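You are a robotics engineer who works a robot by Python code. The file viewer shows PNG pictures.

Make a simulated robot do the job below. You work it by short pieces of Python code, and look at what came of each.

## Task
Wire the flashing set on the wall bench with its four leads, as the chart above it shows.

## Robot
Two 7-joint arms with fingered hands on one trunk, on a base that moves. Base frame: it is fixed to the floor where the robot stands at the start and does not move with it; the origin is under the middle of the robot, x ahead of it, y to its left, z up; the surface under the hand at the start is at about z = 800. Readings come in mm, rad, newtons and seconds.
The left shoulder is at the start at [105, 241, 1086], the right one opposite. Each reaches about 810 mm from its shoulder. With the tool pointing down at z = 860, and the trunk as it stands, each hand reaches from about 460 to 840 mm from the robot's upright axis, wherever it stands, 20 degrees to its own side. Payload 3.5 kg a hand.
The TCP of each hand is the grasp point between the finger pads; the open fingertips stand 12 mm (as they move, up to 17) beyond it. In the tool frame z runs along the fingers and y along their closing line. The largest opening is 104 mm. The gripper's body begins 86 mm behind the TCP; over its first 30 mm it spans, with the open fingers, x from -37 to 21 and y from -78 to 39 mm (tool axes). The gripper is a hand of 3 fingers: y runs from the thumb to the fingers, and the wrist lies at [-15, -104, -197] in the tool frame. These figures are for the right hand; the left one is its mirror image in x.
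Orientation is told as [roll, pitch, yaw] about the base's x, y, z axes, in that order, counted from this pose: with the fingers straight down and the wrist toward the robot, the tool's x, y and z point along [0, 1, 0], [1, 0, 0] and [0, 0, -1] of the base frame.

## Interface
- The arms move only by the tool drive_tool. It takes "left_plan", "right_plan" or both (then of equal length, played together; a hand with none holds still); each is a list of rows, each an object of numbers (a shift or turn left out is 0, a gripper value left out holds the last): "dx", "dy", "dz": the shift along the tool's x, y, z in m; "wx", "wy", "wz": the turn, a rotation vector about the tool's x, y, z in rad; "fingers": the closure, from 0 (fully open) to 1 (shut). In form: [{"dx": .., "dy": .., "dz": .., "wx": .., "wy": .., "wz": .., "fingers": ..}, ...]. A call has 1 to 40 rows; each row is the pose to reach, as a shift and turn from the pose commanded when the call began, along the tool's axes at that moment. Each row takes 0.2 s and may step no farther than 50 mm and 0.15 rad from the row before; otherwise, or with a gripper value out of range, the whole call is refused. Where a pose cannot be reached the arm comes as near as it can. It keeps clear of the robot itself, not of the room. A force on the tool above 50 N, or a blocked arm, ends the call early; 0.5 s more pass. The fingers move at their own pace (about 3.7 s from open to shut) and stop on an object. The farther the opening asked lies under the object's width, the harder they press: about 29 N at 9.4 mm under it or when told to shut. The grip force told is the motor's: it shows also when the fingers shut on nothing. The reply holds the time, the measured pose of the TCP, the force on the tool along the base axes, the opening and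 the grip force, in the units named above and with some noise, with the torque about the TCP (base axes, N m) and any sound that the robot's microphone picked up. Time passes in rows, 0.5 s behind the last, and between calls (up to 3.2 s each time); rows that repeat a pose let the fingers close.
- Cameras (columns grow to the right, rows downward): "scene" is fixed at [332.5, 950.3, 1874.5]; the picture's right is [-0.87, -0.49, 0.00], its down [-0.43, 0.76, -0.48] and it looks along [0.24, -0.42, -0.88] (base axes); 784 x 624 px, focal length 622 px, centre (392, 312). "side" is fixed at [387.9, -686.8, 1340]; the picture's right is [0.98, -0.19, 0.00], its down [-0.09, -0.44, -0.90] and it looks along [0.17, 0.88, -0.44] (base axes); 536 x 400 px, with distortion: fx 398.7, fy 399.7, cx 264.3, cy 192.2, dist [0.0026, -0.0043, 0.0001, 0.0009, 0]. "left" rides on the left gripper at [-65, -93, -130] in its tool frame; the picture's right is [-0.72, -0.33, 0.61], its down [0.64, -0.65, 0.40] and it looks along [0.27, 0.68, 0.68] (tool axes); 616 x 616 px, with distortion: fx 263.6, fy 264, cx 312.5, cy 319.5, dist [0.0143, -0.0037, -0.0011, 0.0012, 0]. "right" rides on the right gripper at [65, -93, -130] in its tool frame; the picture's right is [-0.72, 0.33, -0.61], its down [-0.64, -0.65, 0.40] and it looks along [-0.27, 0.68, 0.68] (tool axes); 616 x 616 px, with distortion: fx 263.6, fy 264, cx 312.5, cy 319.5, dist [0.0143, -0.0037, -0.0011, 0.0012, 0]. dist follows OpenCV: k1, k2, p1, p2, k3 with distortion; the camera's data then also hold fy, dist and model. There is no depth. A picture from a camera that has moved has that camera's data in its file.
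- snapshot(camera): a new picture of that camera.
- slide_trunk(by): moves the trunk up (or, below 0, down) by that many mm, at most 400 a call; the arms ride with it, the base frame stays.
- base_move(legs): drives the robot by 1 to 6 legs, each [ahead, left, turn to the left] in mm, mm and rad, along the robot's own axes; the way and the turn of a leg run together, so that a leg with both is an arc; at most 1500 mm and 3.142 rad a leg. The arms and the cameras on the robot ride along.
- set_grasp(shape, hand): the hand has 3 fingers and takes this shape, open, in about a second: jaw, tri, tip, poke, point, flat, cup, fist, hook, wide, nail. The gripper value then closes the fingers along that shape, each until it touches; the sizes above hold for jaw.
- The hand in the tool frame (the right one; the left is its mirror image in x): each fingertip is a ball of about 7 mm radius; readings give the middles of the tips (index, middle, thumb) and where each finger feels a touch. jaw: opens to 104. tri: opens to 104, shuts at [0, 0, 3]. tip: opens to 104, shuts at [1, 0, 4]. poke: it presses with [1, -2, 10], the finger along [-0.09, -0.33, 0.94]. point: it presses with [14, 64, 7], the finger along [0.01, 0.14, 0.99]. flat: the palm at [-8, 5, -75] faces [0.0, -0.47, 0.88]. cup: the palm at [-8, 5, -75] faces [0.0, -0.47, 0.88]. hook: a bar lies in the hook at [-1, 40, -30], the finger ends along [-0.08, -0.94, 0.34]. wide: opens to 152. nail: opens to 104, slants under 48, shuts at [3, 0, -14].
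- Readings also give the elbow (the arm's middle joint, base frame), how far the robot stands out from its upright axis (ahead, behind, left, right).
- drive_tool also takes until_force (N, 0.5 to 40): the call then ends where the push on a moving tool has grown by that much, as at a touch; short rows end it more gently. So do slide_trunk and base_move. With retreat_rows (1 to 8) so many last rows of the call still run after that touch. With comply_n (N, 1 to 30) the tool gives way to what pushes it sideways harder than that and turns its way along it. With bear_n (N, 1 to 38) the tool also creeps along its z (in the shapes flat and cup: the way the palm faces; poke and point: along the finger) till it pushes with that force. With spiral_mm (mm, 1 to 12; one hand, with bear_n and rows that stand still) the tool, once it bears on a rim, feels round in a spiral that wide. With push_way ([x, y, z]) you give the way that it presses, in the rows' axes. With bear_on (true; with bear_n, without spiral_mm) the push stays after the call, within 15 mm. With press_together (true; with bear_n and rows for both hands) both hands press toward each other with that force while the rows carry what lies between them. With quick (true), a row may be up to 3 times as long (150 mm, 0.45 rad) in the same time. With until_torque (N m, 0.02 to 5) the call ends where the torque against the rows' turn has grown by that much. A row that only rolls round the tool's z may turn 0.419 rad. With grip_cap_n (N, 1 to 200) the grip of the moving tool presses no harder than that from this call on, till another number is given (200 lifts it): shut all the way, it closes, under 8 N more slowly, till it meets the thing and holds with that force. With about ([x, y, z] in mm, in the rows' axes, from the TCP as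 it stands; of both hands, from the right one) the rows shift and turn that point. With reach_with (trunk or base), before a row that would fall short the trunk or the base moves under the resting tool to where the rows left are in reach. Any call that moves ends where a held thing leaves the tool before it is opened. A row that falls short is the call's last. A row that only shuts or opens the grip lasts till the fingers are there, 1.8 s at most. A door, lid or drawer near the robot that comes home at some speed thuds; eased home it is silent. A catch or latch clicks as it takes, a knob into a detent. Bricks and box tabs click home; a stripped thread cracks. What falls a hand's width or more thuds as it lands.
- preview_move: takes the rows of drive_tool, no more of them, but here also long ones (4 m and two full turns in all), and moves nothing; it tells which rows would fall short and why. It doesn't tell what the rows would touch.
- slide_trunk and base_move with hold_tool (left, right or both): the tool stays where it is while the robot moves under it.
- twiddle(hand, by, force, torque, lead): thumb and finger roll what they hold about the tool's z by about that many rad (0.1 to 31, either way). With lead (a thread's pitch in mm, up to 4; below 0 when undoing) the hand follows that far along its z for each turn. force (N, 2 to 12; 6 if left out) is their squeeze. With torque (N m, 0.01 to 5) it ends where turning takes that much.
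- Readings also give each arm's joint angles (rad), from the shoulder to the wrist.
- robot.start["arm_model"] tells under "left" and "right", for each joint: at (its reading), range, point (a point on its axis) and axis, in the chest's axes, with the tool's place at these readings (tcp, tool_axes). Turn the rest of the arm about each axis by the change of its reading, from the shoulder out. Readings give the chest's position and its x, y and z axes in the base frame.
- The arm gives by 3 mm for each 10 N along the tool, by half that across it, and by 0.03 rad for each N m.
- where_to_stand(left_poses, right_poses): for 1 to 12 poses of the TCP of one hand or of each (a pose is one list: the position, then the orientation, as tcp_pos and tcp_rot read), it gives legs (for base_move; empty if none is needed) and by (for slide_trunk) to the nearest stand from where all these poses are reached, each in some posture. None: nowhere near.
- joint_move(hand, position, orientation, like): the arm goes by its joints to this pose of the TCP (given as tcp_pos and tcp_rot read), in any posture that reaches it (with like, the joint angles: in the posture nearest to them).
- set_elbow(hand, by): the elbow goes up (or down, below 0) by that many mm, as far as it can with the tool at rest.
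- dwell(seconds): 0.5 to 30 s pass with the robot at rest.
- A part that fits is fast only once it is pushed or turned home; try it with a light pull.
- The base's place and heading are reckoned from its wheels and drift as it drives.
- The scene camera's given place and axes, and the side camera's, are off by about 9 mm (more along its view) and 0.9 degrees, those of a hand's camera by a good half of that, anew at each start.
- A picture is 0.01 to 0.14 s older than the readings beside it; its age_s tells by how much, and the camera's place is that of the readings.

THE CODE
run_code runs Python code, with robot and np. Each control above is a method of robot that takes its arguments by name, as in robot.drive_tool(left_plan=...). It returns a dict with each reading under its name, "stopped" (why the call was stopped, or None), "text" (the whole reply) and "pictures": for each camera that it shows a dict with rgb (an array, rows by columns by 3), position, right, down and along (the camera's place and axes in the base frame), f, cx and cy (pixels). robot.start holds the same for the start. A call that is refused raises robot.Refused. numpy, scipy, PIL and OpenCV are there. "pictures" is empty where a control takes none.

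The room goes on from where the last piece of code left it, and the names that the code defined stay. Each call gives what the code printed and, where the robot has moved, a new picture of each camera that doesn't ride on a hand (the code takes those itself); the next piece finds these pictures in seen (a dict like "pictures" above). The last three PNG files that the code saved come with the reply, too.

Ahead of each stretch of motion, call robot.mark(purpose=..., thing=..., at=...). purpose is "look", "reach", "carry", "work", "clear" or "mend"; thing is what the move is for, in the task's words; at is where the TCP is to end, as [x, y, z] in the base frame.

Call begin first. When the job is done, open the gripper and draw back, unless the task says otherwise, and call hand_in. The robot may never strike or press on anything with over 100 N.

Request:
begin()

```text
The code runs in /workdir/runs/start0.
time: 0.0
left_tcp_pos: [361.6, 406.0, 1154.9]
left_tcp_rot: [0.0, 0.0, -0.001]
left_contact_force: [0.3, 0.3, -0.2]
left_ft_torque: [-0.01, -0.02, 0.0]
left_width: 103.6
left_gripper_force: 0.0
left_shape: jaw
left_fingertips: [[-5.8, 59.1, 3.1], [10.7, 58.2, 4.5], [0.4, -58.7, 1.8]]
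left_joint angles: [0.602, 1.7, 0.627, 2.028, 1.84, -1.815, 0.55]
left_elbow: [107.3, 538.6, 1145.2]
right_tcp_pos: [472.4, 26.7, 1147.2]
right_tcp_rot: [0.0, -0.001, 0.0]
right_contact_force: [-0.2, 0.0, -0.7]
right_ft_torque: [-0.01, 0.02, -0.02]
right_width: 103.7
right_gripper_force: 0.0
right_shape: jaw
right_fingertips: [[5.4, 58.1, 3.0], [-11.6, 59.2, 3.7], [0.4, -58.8, 2.4]]
right_joint angles: [2.262, 0.093, -1.175, 1.593, -1.77, 1.946, -1.717]
right_elbow: [373.7, -242.3, 1229.4]
trunk travel left (down, up): [-185.0, 569.0]
robot x, y, heading: [0.9, 0.7, 0.005]
stands out: [548.0, 240.0, 605.0, 307.0]
chest position: [86.1, 0.6, 1090.9]
chest axes: [[0.9712, 0.0, -0.2381], [0.0, 1.0, 0.0], [0.2381, 0.0, 0.9712]]
at 0 s; pictures: scene, side
```

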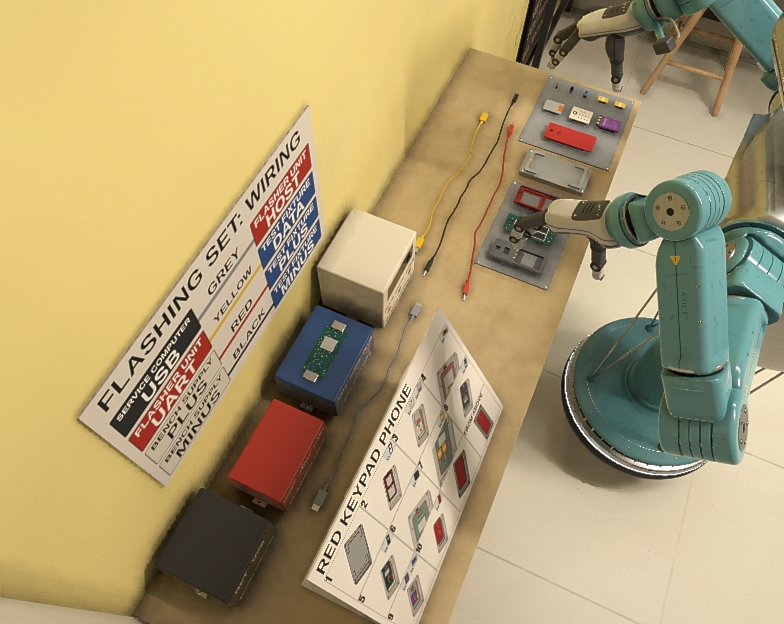

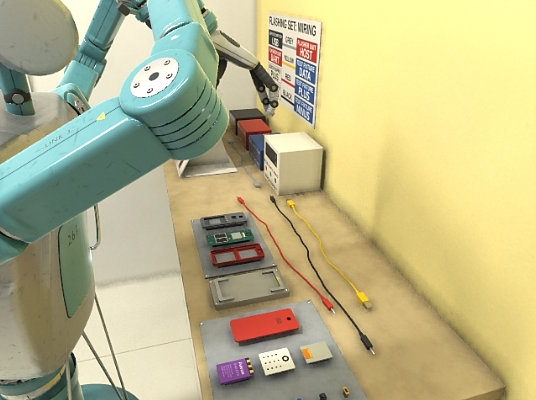

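```python
import cv2, os, json
from PIL import Image
print(os.getcwd())
print({k:(v if k not in('pictures',) else list(v)) for k,v in robot.start.items()})
P={}
for c in ['scene','side','left','right']:
    r=robot.snapshot(camera=c)
    p=r['pictures'][c]; P[c]=p
    print(c,{k:v for k,v in p.items() if k!='rgb'})
    Image.fromarray(p['rgb']).save(f'{c}0.png')
im=Image.fromarray(P['scene']['rgb']).crop((60,80,560,624)).resize((1500,1632),Image.LANCZOS); im.save('z.png')
```

```text
/workdir/runs/start0
{'stopped': None, 'text': 'time: 0.0\nleft_tcp_pos: [361.6, 406.0, 1154.9]\nleft_tcp_rot: [0.0, 0.0, -0.001]\nleft_contact_force: [0.3, 0.3, -0.2]\nleft_ft_torque: [-0.01, -0.02, 0.0]\nleft_width: 103.6\nleft_gripper_force: 0.0\nleft_shape: jaw\nleft_fingertips: [[-5.8, 59.1, 3.1], [10.7, 58.2, 4.5], [0.4, -58.7, 1.8]]\nleft_joint angles: [0.602, 1.7, 0.627, 2.028, 1.84, -1.815, 0.55]\nleft_elbow: [107.3, 538.6, 1145.2]\nright_tcp_pos: [472.4, 26.7, 1147.2]\nright_tcp_rot: [0.0, -0.001, 0.0]\nright_contact_force: [-0.2, 0.0, -0.7]\nright_ft_torque: [-0.01, 0.02, -0.02]\nright_width: 103.7\nright_gripper_force: 0.0\nright_shape: jaw\nright_fingertips: [[5.4, 58.1, 3.0], [-11.6, 59.2, 3.7], [0.4, -58.8, 2.4]]\nright_joint angles: [2.262, 0.093, -1.175, 1.593, -1.77, 1.946, -1.717]\nright_elbow: [373.7, -242.3, 1229.4]\ntrunk travel left (down, up): [-185.0, 569.0]\nrobot x, y, heading: [0.9, 0.7, 0.005]\nstands out: [548.0, 240.0, 605.0, 307.0]\nchest position: [86.1, 0.6, 1090.9]\nchest axes: [[0.9712, 0.0, -0.2381], [0.0, 1.0, 0.0], [0.2381, 0.0, 0.9712]]', 'time': 0.0, 'left_tcp_pos': [361.6, 406.0, 1154.9], 'left_tcp_rot': [0.0, 0.0, -0.001], 'left_contact_force': [0.3, 0.3, -0.2], 'left_ft_torque': [-0.01, -0.02, 0.0], 'left_width': 103.6, 'left_gripper_force': 0.0,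 'left_shape': 'jaw', 'left_fingertips': [[-5.8, 59.1, 3.1], [10.7, 58.2, 4.5], [0.4, -58.7, 1.8]], 'left_joint angles': [0.602, 1.7, 0.627, 2.028, 1.84, -1.815, 0.55], 'left_elbow': [107.3, 538.6, 1145.2], 'right_tcp_pos': [472.4, 26.7, 1147.2], 'right_tcp_rot': [0.0, -0.001, 0.0], 'right_contact_force': [-0.2, 0.0, -0.7], 'right_ft_torque': [-0.01, 0.02, -0.02], 'right_width': 103.7, 'right_gripper_force': 0.0, 'right_shape': 'jaw', 'right_fingertips': [[5.4, 58.1, 3.0], [-11.6, 59.2, 3.7], [0.4, -58.8, 2.4]], 'right_joint angles': [2.262, 0.093, -1.175, 1.593, -1.77, 1.946, -1.717], 'right_elbow': [373.7, -242.3, 1229.4], 'trunk travel left (down, up)': [-185.0, 569.0], 'robot x, y, heading': [0.9, 0.7, 0.005], 'stands out': [548.0, 240.0, 605.0, 307.0], 'chest position': [86.1, 0.6, 1090.9], 'chest axes': [[0.9712, 0.0, -0.2381], [0.0, 1.0, 0.0], [0.2381, 0.0, 0.9712]], 'pictures': ['scene', 'right', 'left', 'side'], 'arm_model': {'left': {'at': [0.60179, 1.70082, 0.62692, 2.0286, 1.83993, -1.81514, 0.54926], 'range': [[-1.15192, 2.96706], [-0.40143, 2.56563], [-2.56563, 2.56563], [0.03491, 2.51327], [-2.86234, 2.86234], [-2.00713, 2.00713], [-3.00197, 3.00197]], 'point': [[20.0, 173.5, 0.0], [20.0, 240.5, 0.0], [13.4, 330.2, 9.7], [7.6, 537.4, 59.2], [39.9, 516.9, 144.6], [103.5, 421.0, 294.9], [146.1, 421.0, 260.2]], 'axis': [[0.0, -1.0, 0.0], [0.8243, 0.0, 0.5661], [0.0734, -0.9916, -0.1069], [0.9382, 0.105, -0.3298], [-0.3359, 0.5065, -0.7942], [-0.3301, -0.853, -0.4044], [-0.7747, 0.0, 0.6323]], 'slides': [False, False, False, False, False, False, False], 'tcp': [251.9, 405.9, 128.2], 'tool_axes': [[0.0, 1.0, 0.0], [0.9712, 0.0, 0.2381], [0.2381, 0.0, -0.9712]]}, 'right': {'at': [2.26177, 0.09285, -1.1753, 1.59366, -1.77064, 1.94517, -1.71775], 'range': [[-1.15192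, 2.96706], [-0.40143, 2.56563], [-2.56563, 2.56563], [0.03491, 2.51327], [-2.86234, 2.86234], [-2.00713, 2.00713], [-3.00197, 3.00197]], 'point': [[20.0, -173.5, 0.0], [20.0, -240.5, 0.0], [89.4, -248.9, 57.4], [246.2, -242.1, 201.5], [250.6, -162.1, 250.0], [213.3, 12.2, 313.7], [255.9, 12.2, 278.9]], 'axis': [[0.0, -1.0, 0.0], [0.6374, 0.0, -0.7706], [0.7673, -0.0926, 0.6346], [-0.6157, -0.3836, 0.6883], [-0.1971, 0.9207, 0.3368], [-0.6256, 0.1464, -0.7663], [0.7746, -0.0001, -0.6324]], 'slides': [False, False, False, False, False, False, False], 'tcp': [361.7, 27.3, 147.0], 'tool_axes': [[0.0001, 1.0, 0.0], [0.9713, -0.0001, 0.238], [0.238, 0.0, -0.9713]]}}}
scene {'position': array([ 332.5,  950.3, 1874.5]), 'right': array([-0.871 , -0.4914,  0.    ]), 'down': array([-0.4305,  0.763 , -0.4822]), 'along': array([ 0.2369, -0.4199, -0.8761]), 'f': 622.1, 'cx': 392.0, 'cy': 312.0, 'age_s': 0.104}
side {'position': array([ 387.9, -686.8, 1340. ]), 'right': array([ 0.9815, -0.1916,  0.    ]), 'down': array([-0.0852, -0.4365, -0.8956]), 'along': array([ 0.1716,  0.8791, -0.4448]), 'f': 398.7, 'cx': 264.3, 'cy': 192.2, 'fy': 399.7, 'dist': array([ 0.0026, -0.0043,  0.0001,  0.0009,  0.    ]), 'model': 'radial', 'age_s': 0.112}
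left {'position': array([ 266.1,  340.1, 1285.5]), 'right': array([-0.3268, -0.7196, -0.6127]), 'down': array([-0.6525,  0.6408, -0.4044]), 'along': array([ 0.6837,  0.2677, -0.6789]), 'f': 263.6, 'cx': 312.5, 'cy': 319.5, 'fy': 264.0, 'dist': array([ 0.0143, -0.0037, -0.0011,  0.0012,  0.    ]), 'model': 'radial', 'age_s': 0.11}
right {'position': array([ 377.9,   92.5, 1274.4]), 'right': array([ 0.3259, -0.7192,  0.6136]), 'down': array([-0.6521, -0.641 , -0.405 ]), 'along': array([ 0.6845, -0.2682, -0.6779]), 'f': 263.6, 'cx': 312.5, 'cy': 319.5, 'fy': 264.0, 'dist': array([ 0.0143, -0.0037, -0.0011,  0.0012,  0.    ]), 'model': 'radial', 'age_s': 0.109}
at 0 s; pictures: left0.png, right0.png, z.png
```

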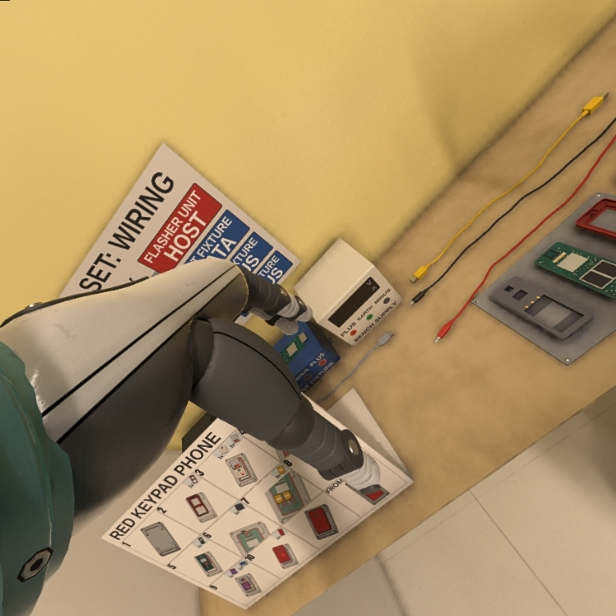

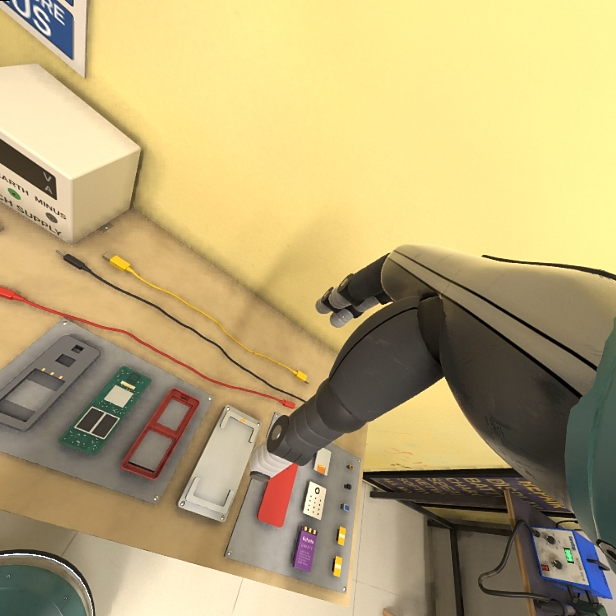

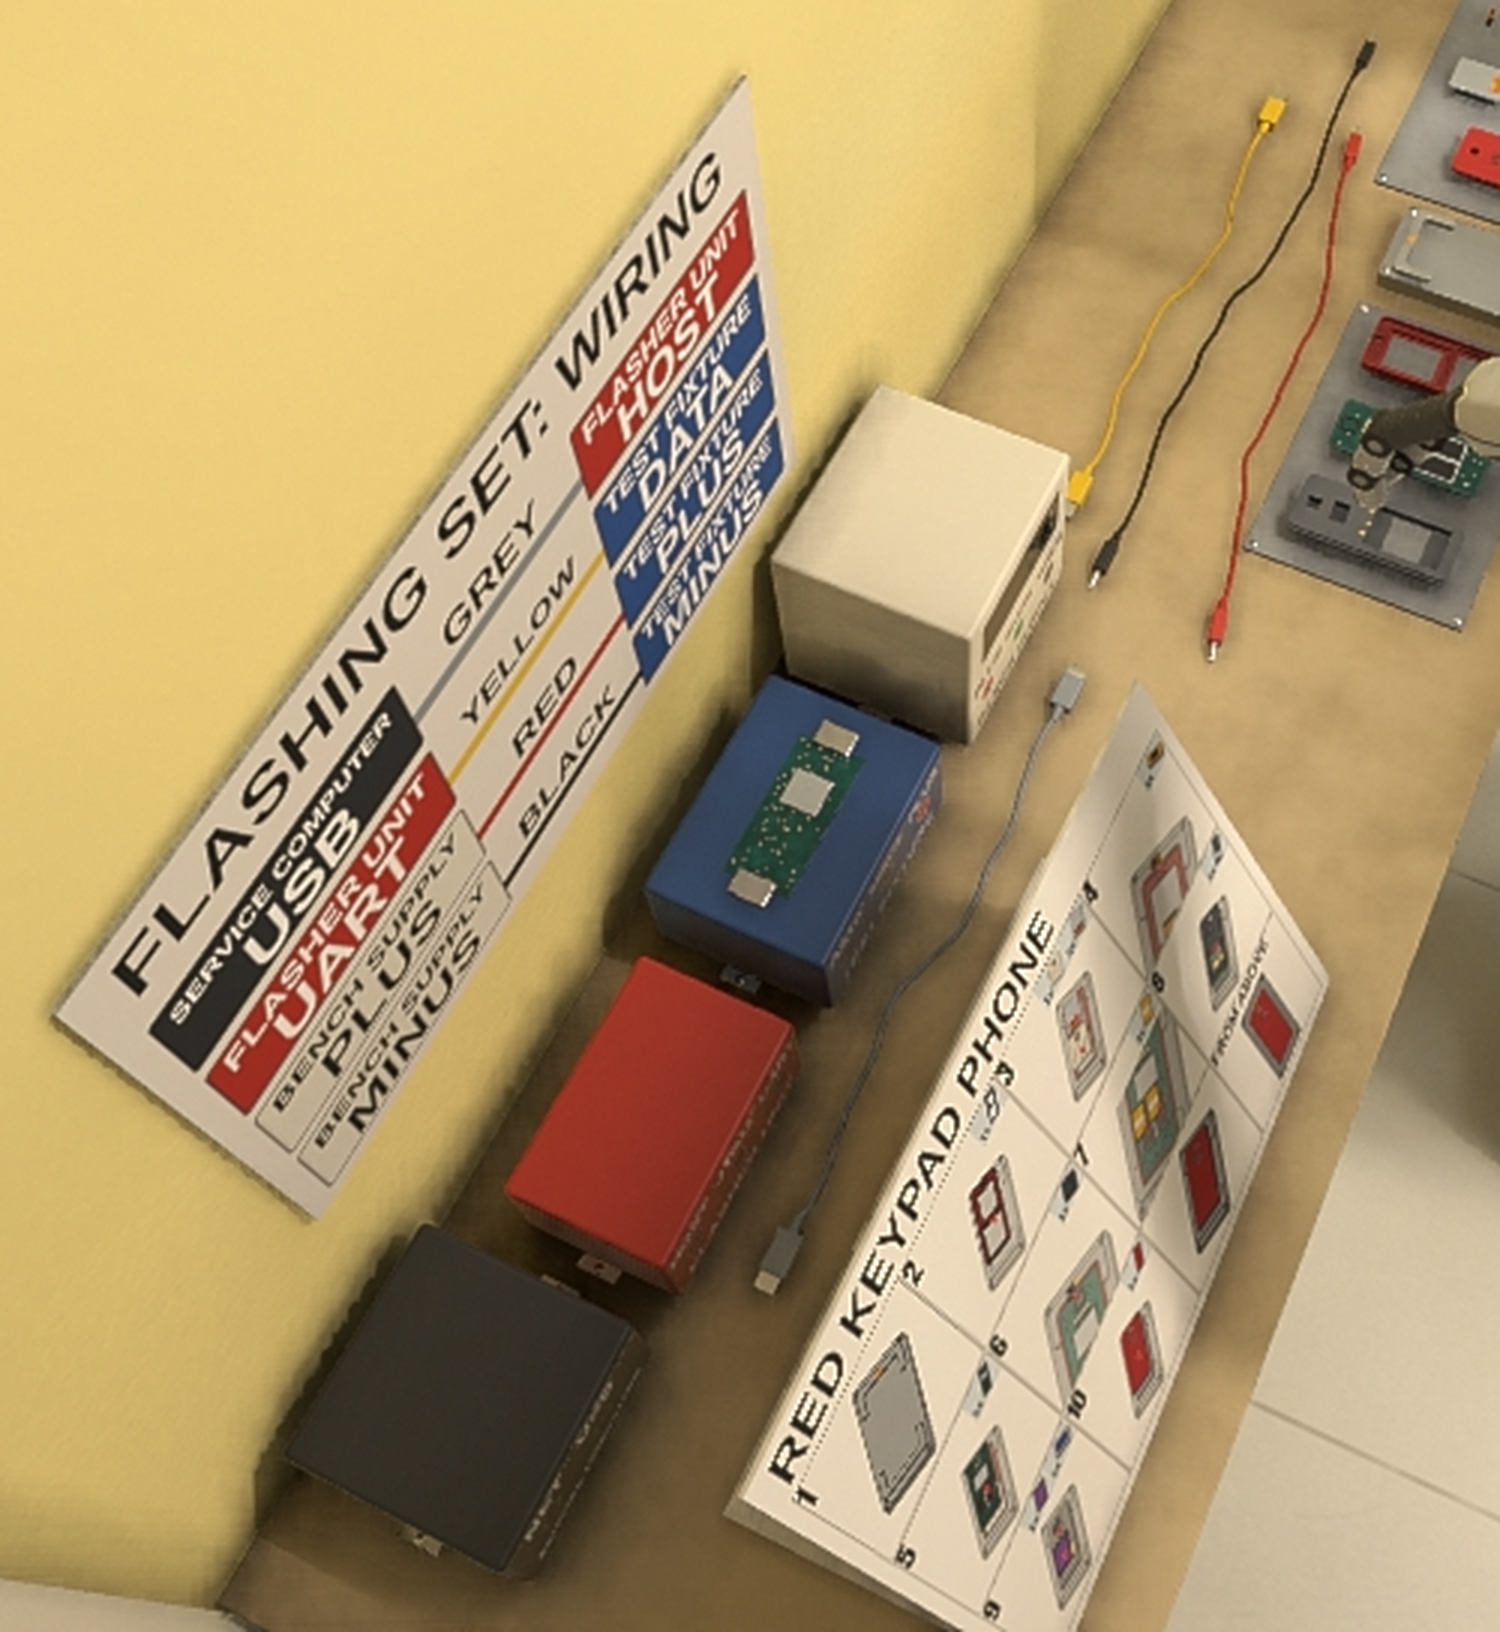

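```python
from scipy.spatial.transform import Rotation as Rot
from scipy.optimize import least_squares
np.set_printoptions(precision=2,suppress=True,linewidth=150)
def Kof(p): return np.array([[p['f'],0,p['cx']],[0,p.get('fy',p['f']),p['cy']],[0,0,1.]])
def Dof(p): return np.array(p.get('dist',np.zeros(5)),float)
def Rof(p): return np.array([p['right'],p['down'],p['along']],float)
def ray(p,uv):
    n=cv2.undistortPoints(np.array([[uv]],float),Kof(p),Dof(p))[0,0]
    d=Rof(p).T@np.array([n[0],n[1],1.]); return np.array(p['position'],float),d/np.linalg.norm(d)
def onz(p,uv,z):
    o,d=ray(p,uv); return o+d*(z-o[2])/d[2]
def onplane(p,uv,p0,n):
    o,d=ray(p,uv); return o+d*np.dot(np.array(p0)-o,n)/np.dot(d,n)
def proj(p,X):
    X=np.atleast_2d(np.array(X,float)); c=(X-np.array(p['position']))@Rof(p).T
    uv,_=cv2.projectPoints(c,np.zeros(3),np.zeros(3),Kof(p),Dof(p)); return uv[:,0].squeeze()
def tri(obs):
    A=np.zeros((3,3));b=np.zeros(3)
    for p,uv in obs:
        o,d=ray(p,uv);M=np.eye(3)-np.outer(d,d);A+=M;b+=M@o
    X=np.linalg.solve(A,b)
    return X,[np.round(proj(p,X)-uv,1) for p,uv in obs]
def zoom(p,box,s,name,grid=True,gamma=1.0,step=None):
    rgb=p['rgb'] if isinstance(p,dict) else p
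    x0,y0,x1,y1=[int(v) for v in box]
    x0=max(x0,0);y0=max(y0,0);x1=min(x1,rgb.shape[1]);y1=min(y1,rgb.shape[0])
    a=rgb[y0:y1,x0:x1].astype(np.float32)
    a=cv2.resize(a,None,fx=s,fy=s,interpolation=cv2.INTER_CUBIC)
    a=(np.clip(a/255,0,1)**gamma*255).astype(np.uint8).copy()
    if grid:
        st=step or (10 if s>=6 else 20 if s>=3 else 50)
        for x in range((x0//st+1)*st,x1,st):
            u=int((x-x0+0.5)*s); cv2.line(a,(u,0),(u,8),(0,255,255),1); cv2.putText(a,str(x),(u-12,20),0,0.4,(0,255,255),1)
            for y in range((y0//st+1)*st,y1,st):
                v=int((y-y0+0.5)*s); cv2.circle(a,(u,v),1,(0,255,255),-1)
        for y in range((y0//st+1)*st,y1,st):
            v=int((y-y0+0.5)*s); cv2.line(a,(0,v),(8,v),(0,255,255),1); cv2.putText(a,str(y),(10,v+4),0,0.4,(0,255,255),1)
    Image.fromarray(a).save(name); return a
def snap(c,n=4):
    ps=[robot.snapshot(camera=c)['pictures'][c] for i in range(n)]
    p=dict(ps[-1]); p['rgb']=np.mean([q['rgb'].astype(np.float32) for q in ps],0).round().astype(np.uint8)
    for k in ['position','right','down','along']: p[k]=np.mean([q[k] for q in ps],0)
    return p
P={c:snap(c,6) for c in ['scene','side','left','right']}
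zoom(P['side'],(160,90,400,370),5,'a.png')
zoom(P['left'],(260,220,480,420),6,'b.png')
zoom(P['right'],(0,50,330,430),4,'c.png')
print(robot.snapshot(camera='left')['text'])
```

```text
taken
at 0 s; pictures: a.png, b.png, c.png
```

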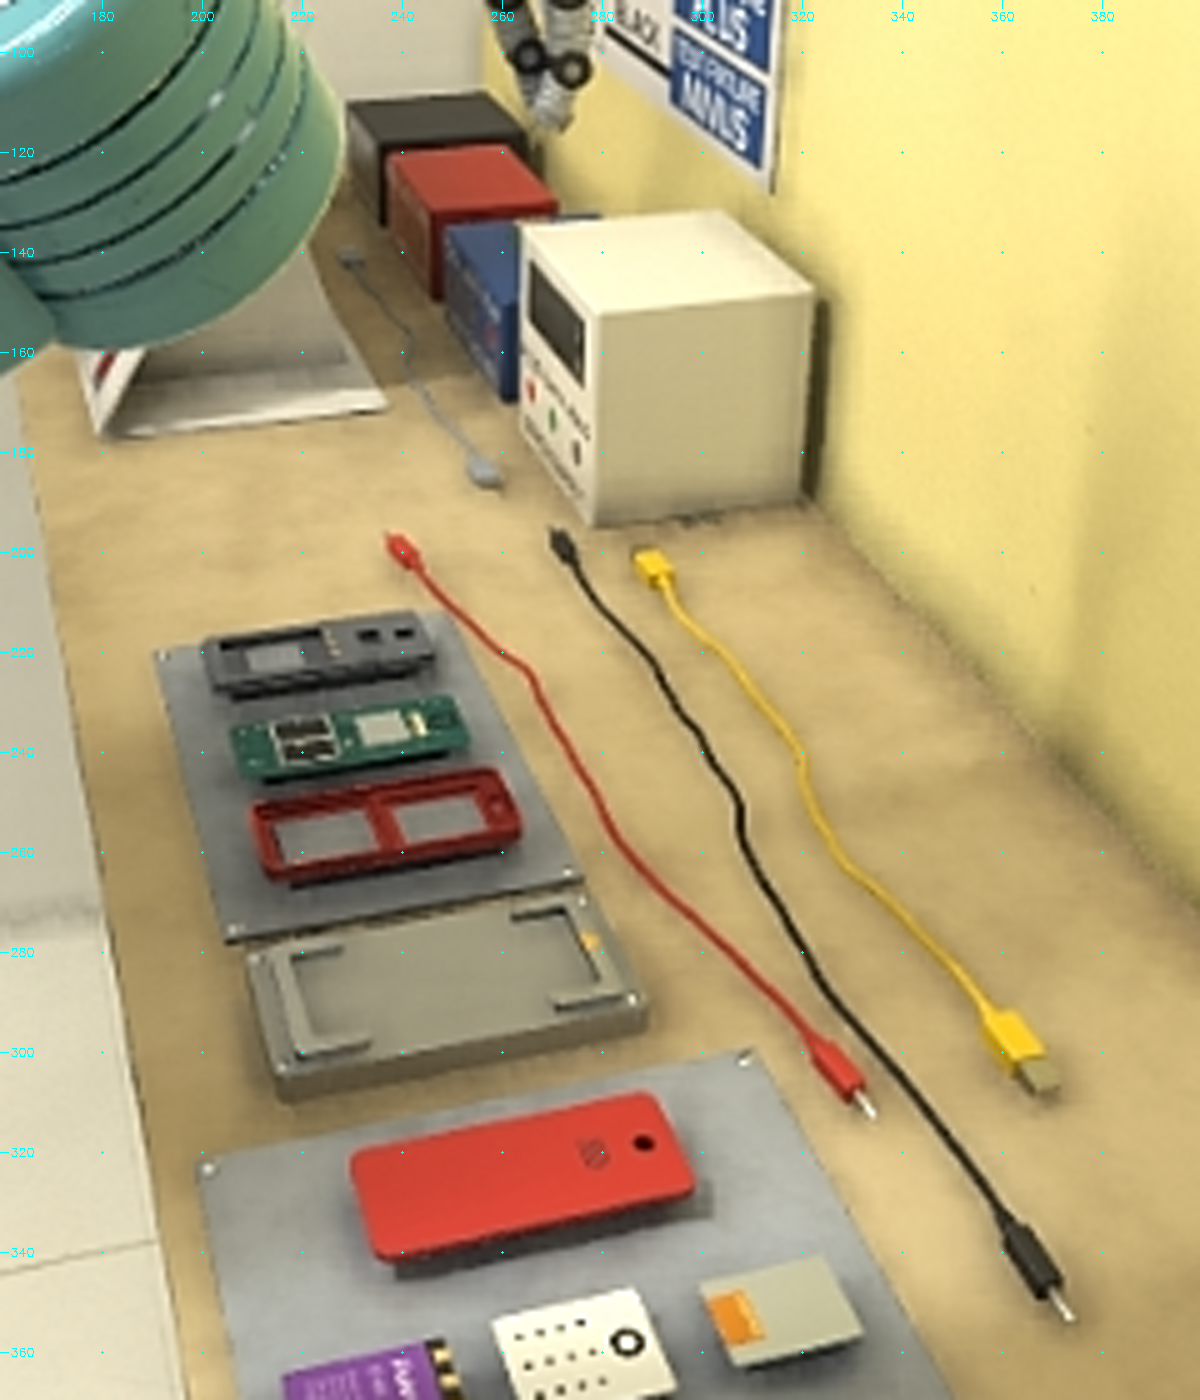

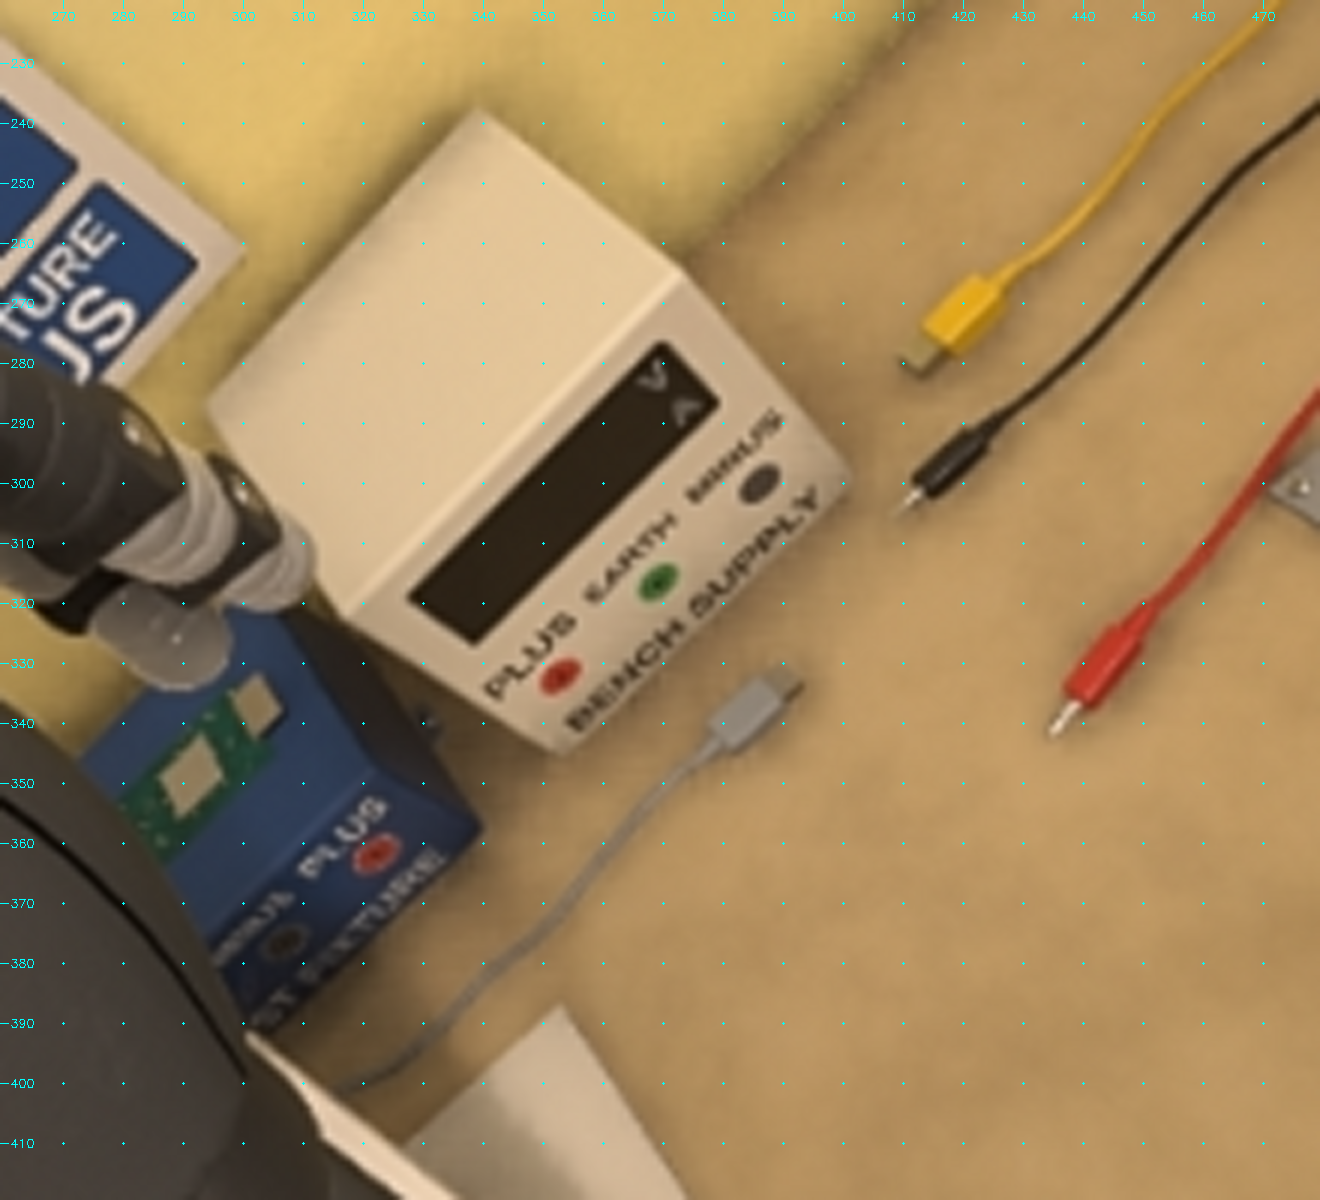

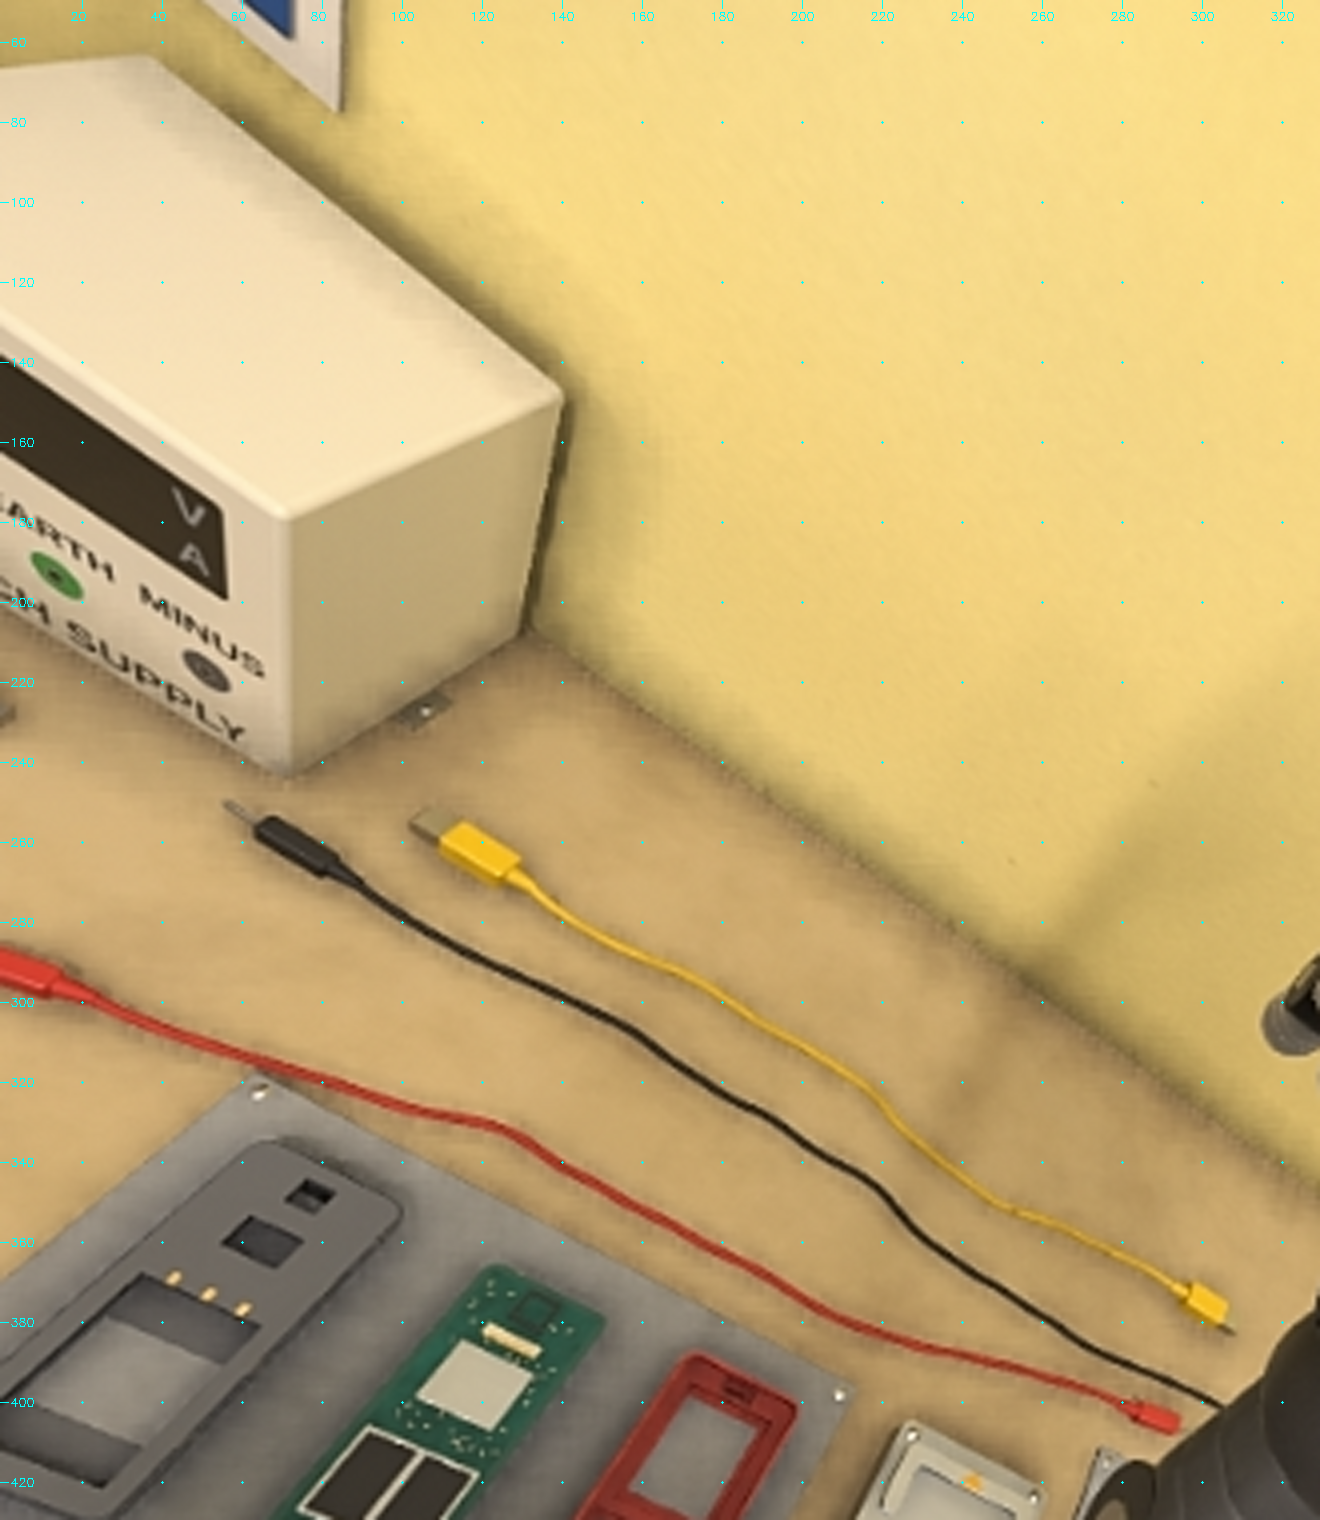

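```python
S,D,L,R=P['scene'],P['side'],P['left'],P['right']
def s3(u,v): return (60+u/3-0.33,80+v/3-0.33)
F={
'sup_tfr':[(L,(373,264.5)),(R,(71.5,179)),(D,(279,152.5)),(S,s3(1067,455))],
'sup_tbr':[(L,(339.5,237.5)),(R,(140,148)),(D,(322,147)),(S,s3(882,387))],
'sup_tfl':[(L,(316.5,321.5)),(D,(263.5,134.5)),(S,s3(972,637))],
'sup_bfr':[(L,(401.5,299.5)),(R,(72,243)),(D,(278.5,194.5))],
'sup_bfl':[(L,(353,345)),(S,s3(968,742))],
'screw':[(L,(476.5,300.5)),(R,(64,322.5)),(S,s3(1255,545))],
'minus':[(L,(386,300)),(R,(51,217)),(D,(275,180))],
'earth':[(L,(369,316.5)),(R,(13.5,193)),(D,(270,173.5))],
'plus':[(L,(352.7,332.2)),(D,(265.7,167.5))],
'fplus':[(L,(322,361.7)),(D,(257.7,156.5)),(S,s3(925,803))],
'redtip':[(L,(434.5,342)),(S,s3(1211,661))],
'yel':[(L,(420,272)),(R,(119.5,262.5)),(D,(290.5,203)),(S,s3(1079,490))],
'yel2':[(R,(301,375.5)),(D,(362.5,296.5)),(S,s3(1271,113))],
'grey':[(L,(383.5,338)),(D,(256.3,183.5)),(S,s3(1066,696))],
'grey2':[(D,(229.5,141)),(S,s3(780,1248))],
'card_bfr':[(L,(413,482)),(D,(179,177)),(S,s3(1329,978))],
'card_tr':[(L,(300.5,392)),(S,s3(1045,858))],
'card_tl':[(L,(102,537)),(S,s3(740,1498))],
'card_bbr':[(L,(352.5,387)),(D,(237,171)),(S,s3(1139,681))],
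}
for k,o in F.items(): print(k,*tri(o))
def ortho(p,z,xr,yr,s=1.0):
    xs=np.arange(xr[1],xr[0],-1/s); ys=np.arange(yr[1],yr[0],-1/s)
    Y,X=np.meshgrid(ys,xs); pts=np.stack([X,Y,np.full_like(X,z)],-1).reshape(-1,3)
    c=(pts-p['position'])@Rof(p).T; x=c[:,0]/c[:,2]; y=c[:,1]/c[:,2]; k1,k2,p1,p2,k3=Dof(p); r2=x*x+y*y; f=1+k1*r2+k2*r2*r2
    u=(x*f+2*p1*x*y+p2*(r2+2*x*x))*p['f']+p['cx']; v=(y*f+p1*(r2+2*y*y)+2*p2*x*y)*p.get('fy',p['f'])+p['cy']
    u[(c[:,2]<=0)|(r2>6)]=-10
    a=cv2.remap(p['rgb'],u.reshape(X.shape).astype(np.float32),v.reshape(X.shape).astype(np.float32),cv2.INTER_CUBIC)
    st=100 if s<2 else 50 if s<4 else 10
    for x in range(int(np.ceil(xr[0]/st)*st),int(xr[1]),st):
        cv2.putText(a,str(x),(0,int((xr[1]-x)*s)+4),0,0.4,(0,255,255),1)
        for y in range(int(np.ceil(yr[0]/st)*st),int(yr[1]),st):
            cv2.circle(a,(int(round((yr[1]-y)*s)),int(round((xr[1]-x)*s))),1,(0,255,255),-1)
    for y in range(int(np.ceil(yr[0]/st)*st),int(yr[1]),st): cv2.putText(a,str(y),(int((yr[1]-y)*s)-12,12),0,0.4,(0,255,255),1)
    return a
Image.fromarray(np.vstack([ortho(p,800,(300,850),(-350,1200)) for p in (S,L,R)])).save('a.png')
```

```text
sup_tfr [625.67 330.43 938.13] [array([-4.1, -0.4]), array([ 4.6, -2. ]), array([-0.9,  2.2]), array([3.3, 0.8])]
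sup_tbr [753.33 343.06 939.69] [array([-3.5, -0. ]), array([ 4.7, -1.3]), array([-1.5,  2.6]), array([2.2, 0.6])]
sup_tfl [611.48 475.52 943.93] [array([-4.5, -2.2]), array([-0.2,  2.2]), array([2.8, 0.6])]
sup_bfr [620.75 328.38 809.61] [array([-2.5, -1.9]), array([ 1.9, -1. ]), array([-2.6,  1.8])]
sup_bfl [621.17 472.18 788.64] [array([-0.5, -2.4]), array([1.3, 2.6])]
screw [521.69 239.69 795.49] [array([-4.4,  0.7]), array([4.5, 0.8]), array([3. , 0.8])]
minus [615.46 352.48 846.52] [array([-2.2, -1.3]), array([ 3.2, -1. ]), array([-2.5,  1.6])]
earth [610.19 399.38 847.08] [array([-1.9, -1.5]), array([ 3.1, -1.6]), array([-2.4,  1.7])]
plus [608.15 446.37 847.79] [array([-2.5, -2.4]), array([-1.7,  1.5])]
fplus [604.9  543.4  846.54] [array([-4.1, -3. ]), array([-0.2,  1.8]), array([3.6, 1.9])]
redtip [512.31 333.51 780.68] [array([-0.6, -2.1]), array([1. , 1.8])]
yel [645.39 267.56 810.32] [array([-4.2, -0.5]), array([ 2.9, -1.3]), array([-1.3,  2. ]), array([3. , 0.5])]
yel2 [ 691.85 -125.81  808.76] [array([-0.3, -0.5]), array([-0.7,  0.6]), array([-0. , -0.7])]
grey [576.54 412.5  809.06] [array([-5.2, -1.1]), array([-0.2,  2.1]), array([ 3.4, -0.5])]
grey2 [545.16 808.56 822.45] [array([ 1.3, -0.3]), array([2.6, 1.8])]
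card_bfr [342.31 506.03 811.22] [array([-7.7, -5.1]), array([-0.1,  1.7]), array([5.8, 0.5])]
card_tr [516.48 568.96 919.28] [array([-0.1, -0.4]), array([0.2, 0.4])]
card_tl [ 453.43  933.7  1058.  ] [array([ 0.7, -6.7]), array([5.2, 5.5])]
card_bbr [513.59 454.5  868.53] [array([ 10.4, -23.5]), array([-3.5, -6.8]), array([-0.1, 21.2])]
at 0 s; pictures: a.png
```

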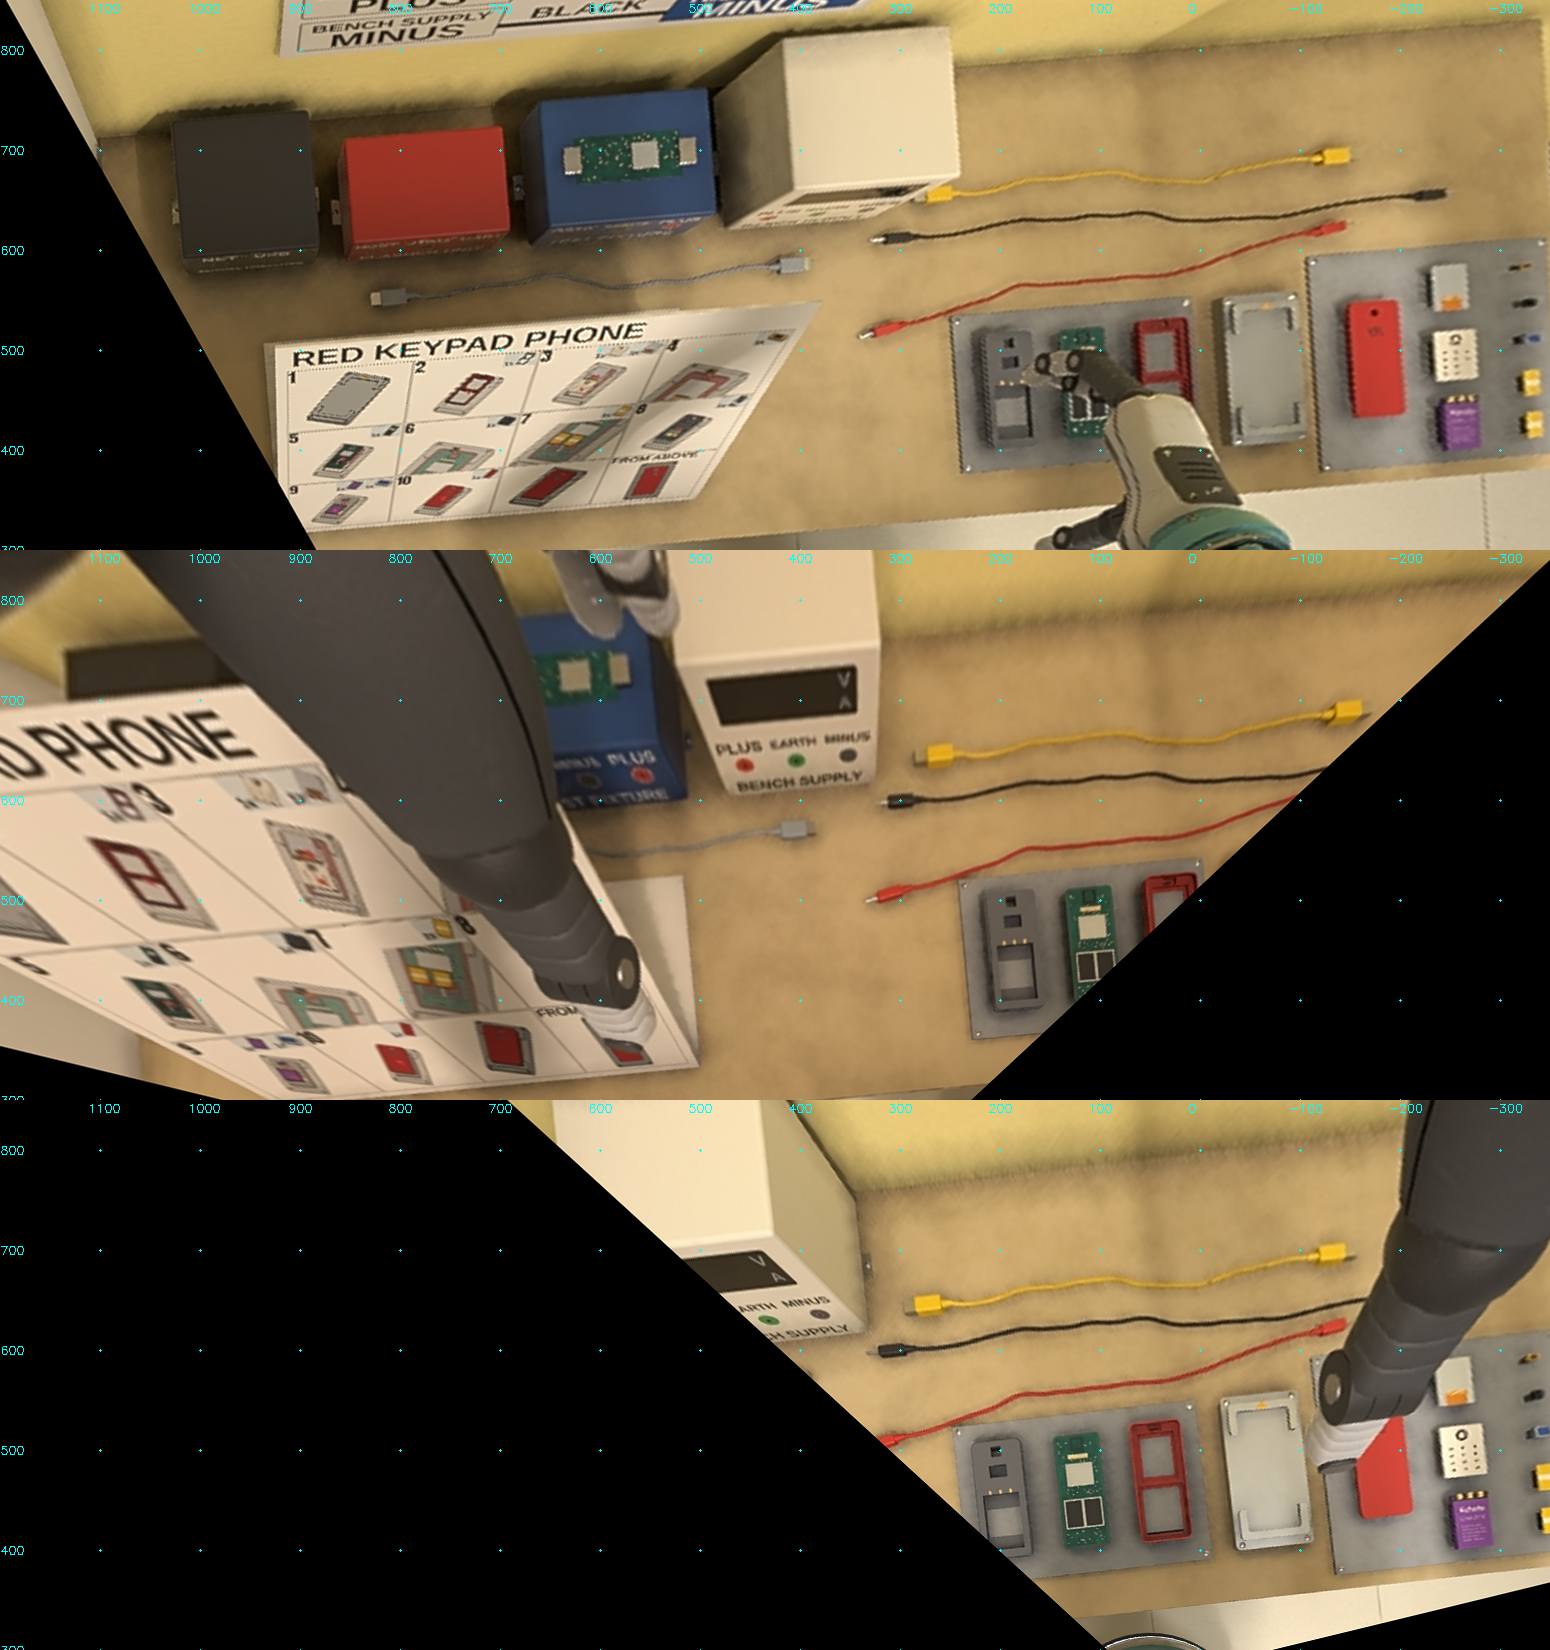

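```python
zoom(S,(480,0,784,500),3,'a.png')
zoom(D,(0,0,330,400),4,'b.png')
zoom(S,(100,280,440,624),4,'c.png',gamma=0.6)
```

```text
at 0 s; pictures: a.png, b.png, c.png
```

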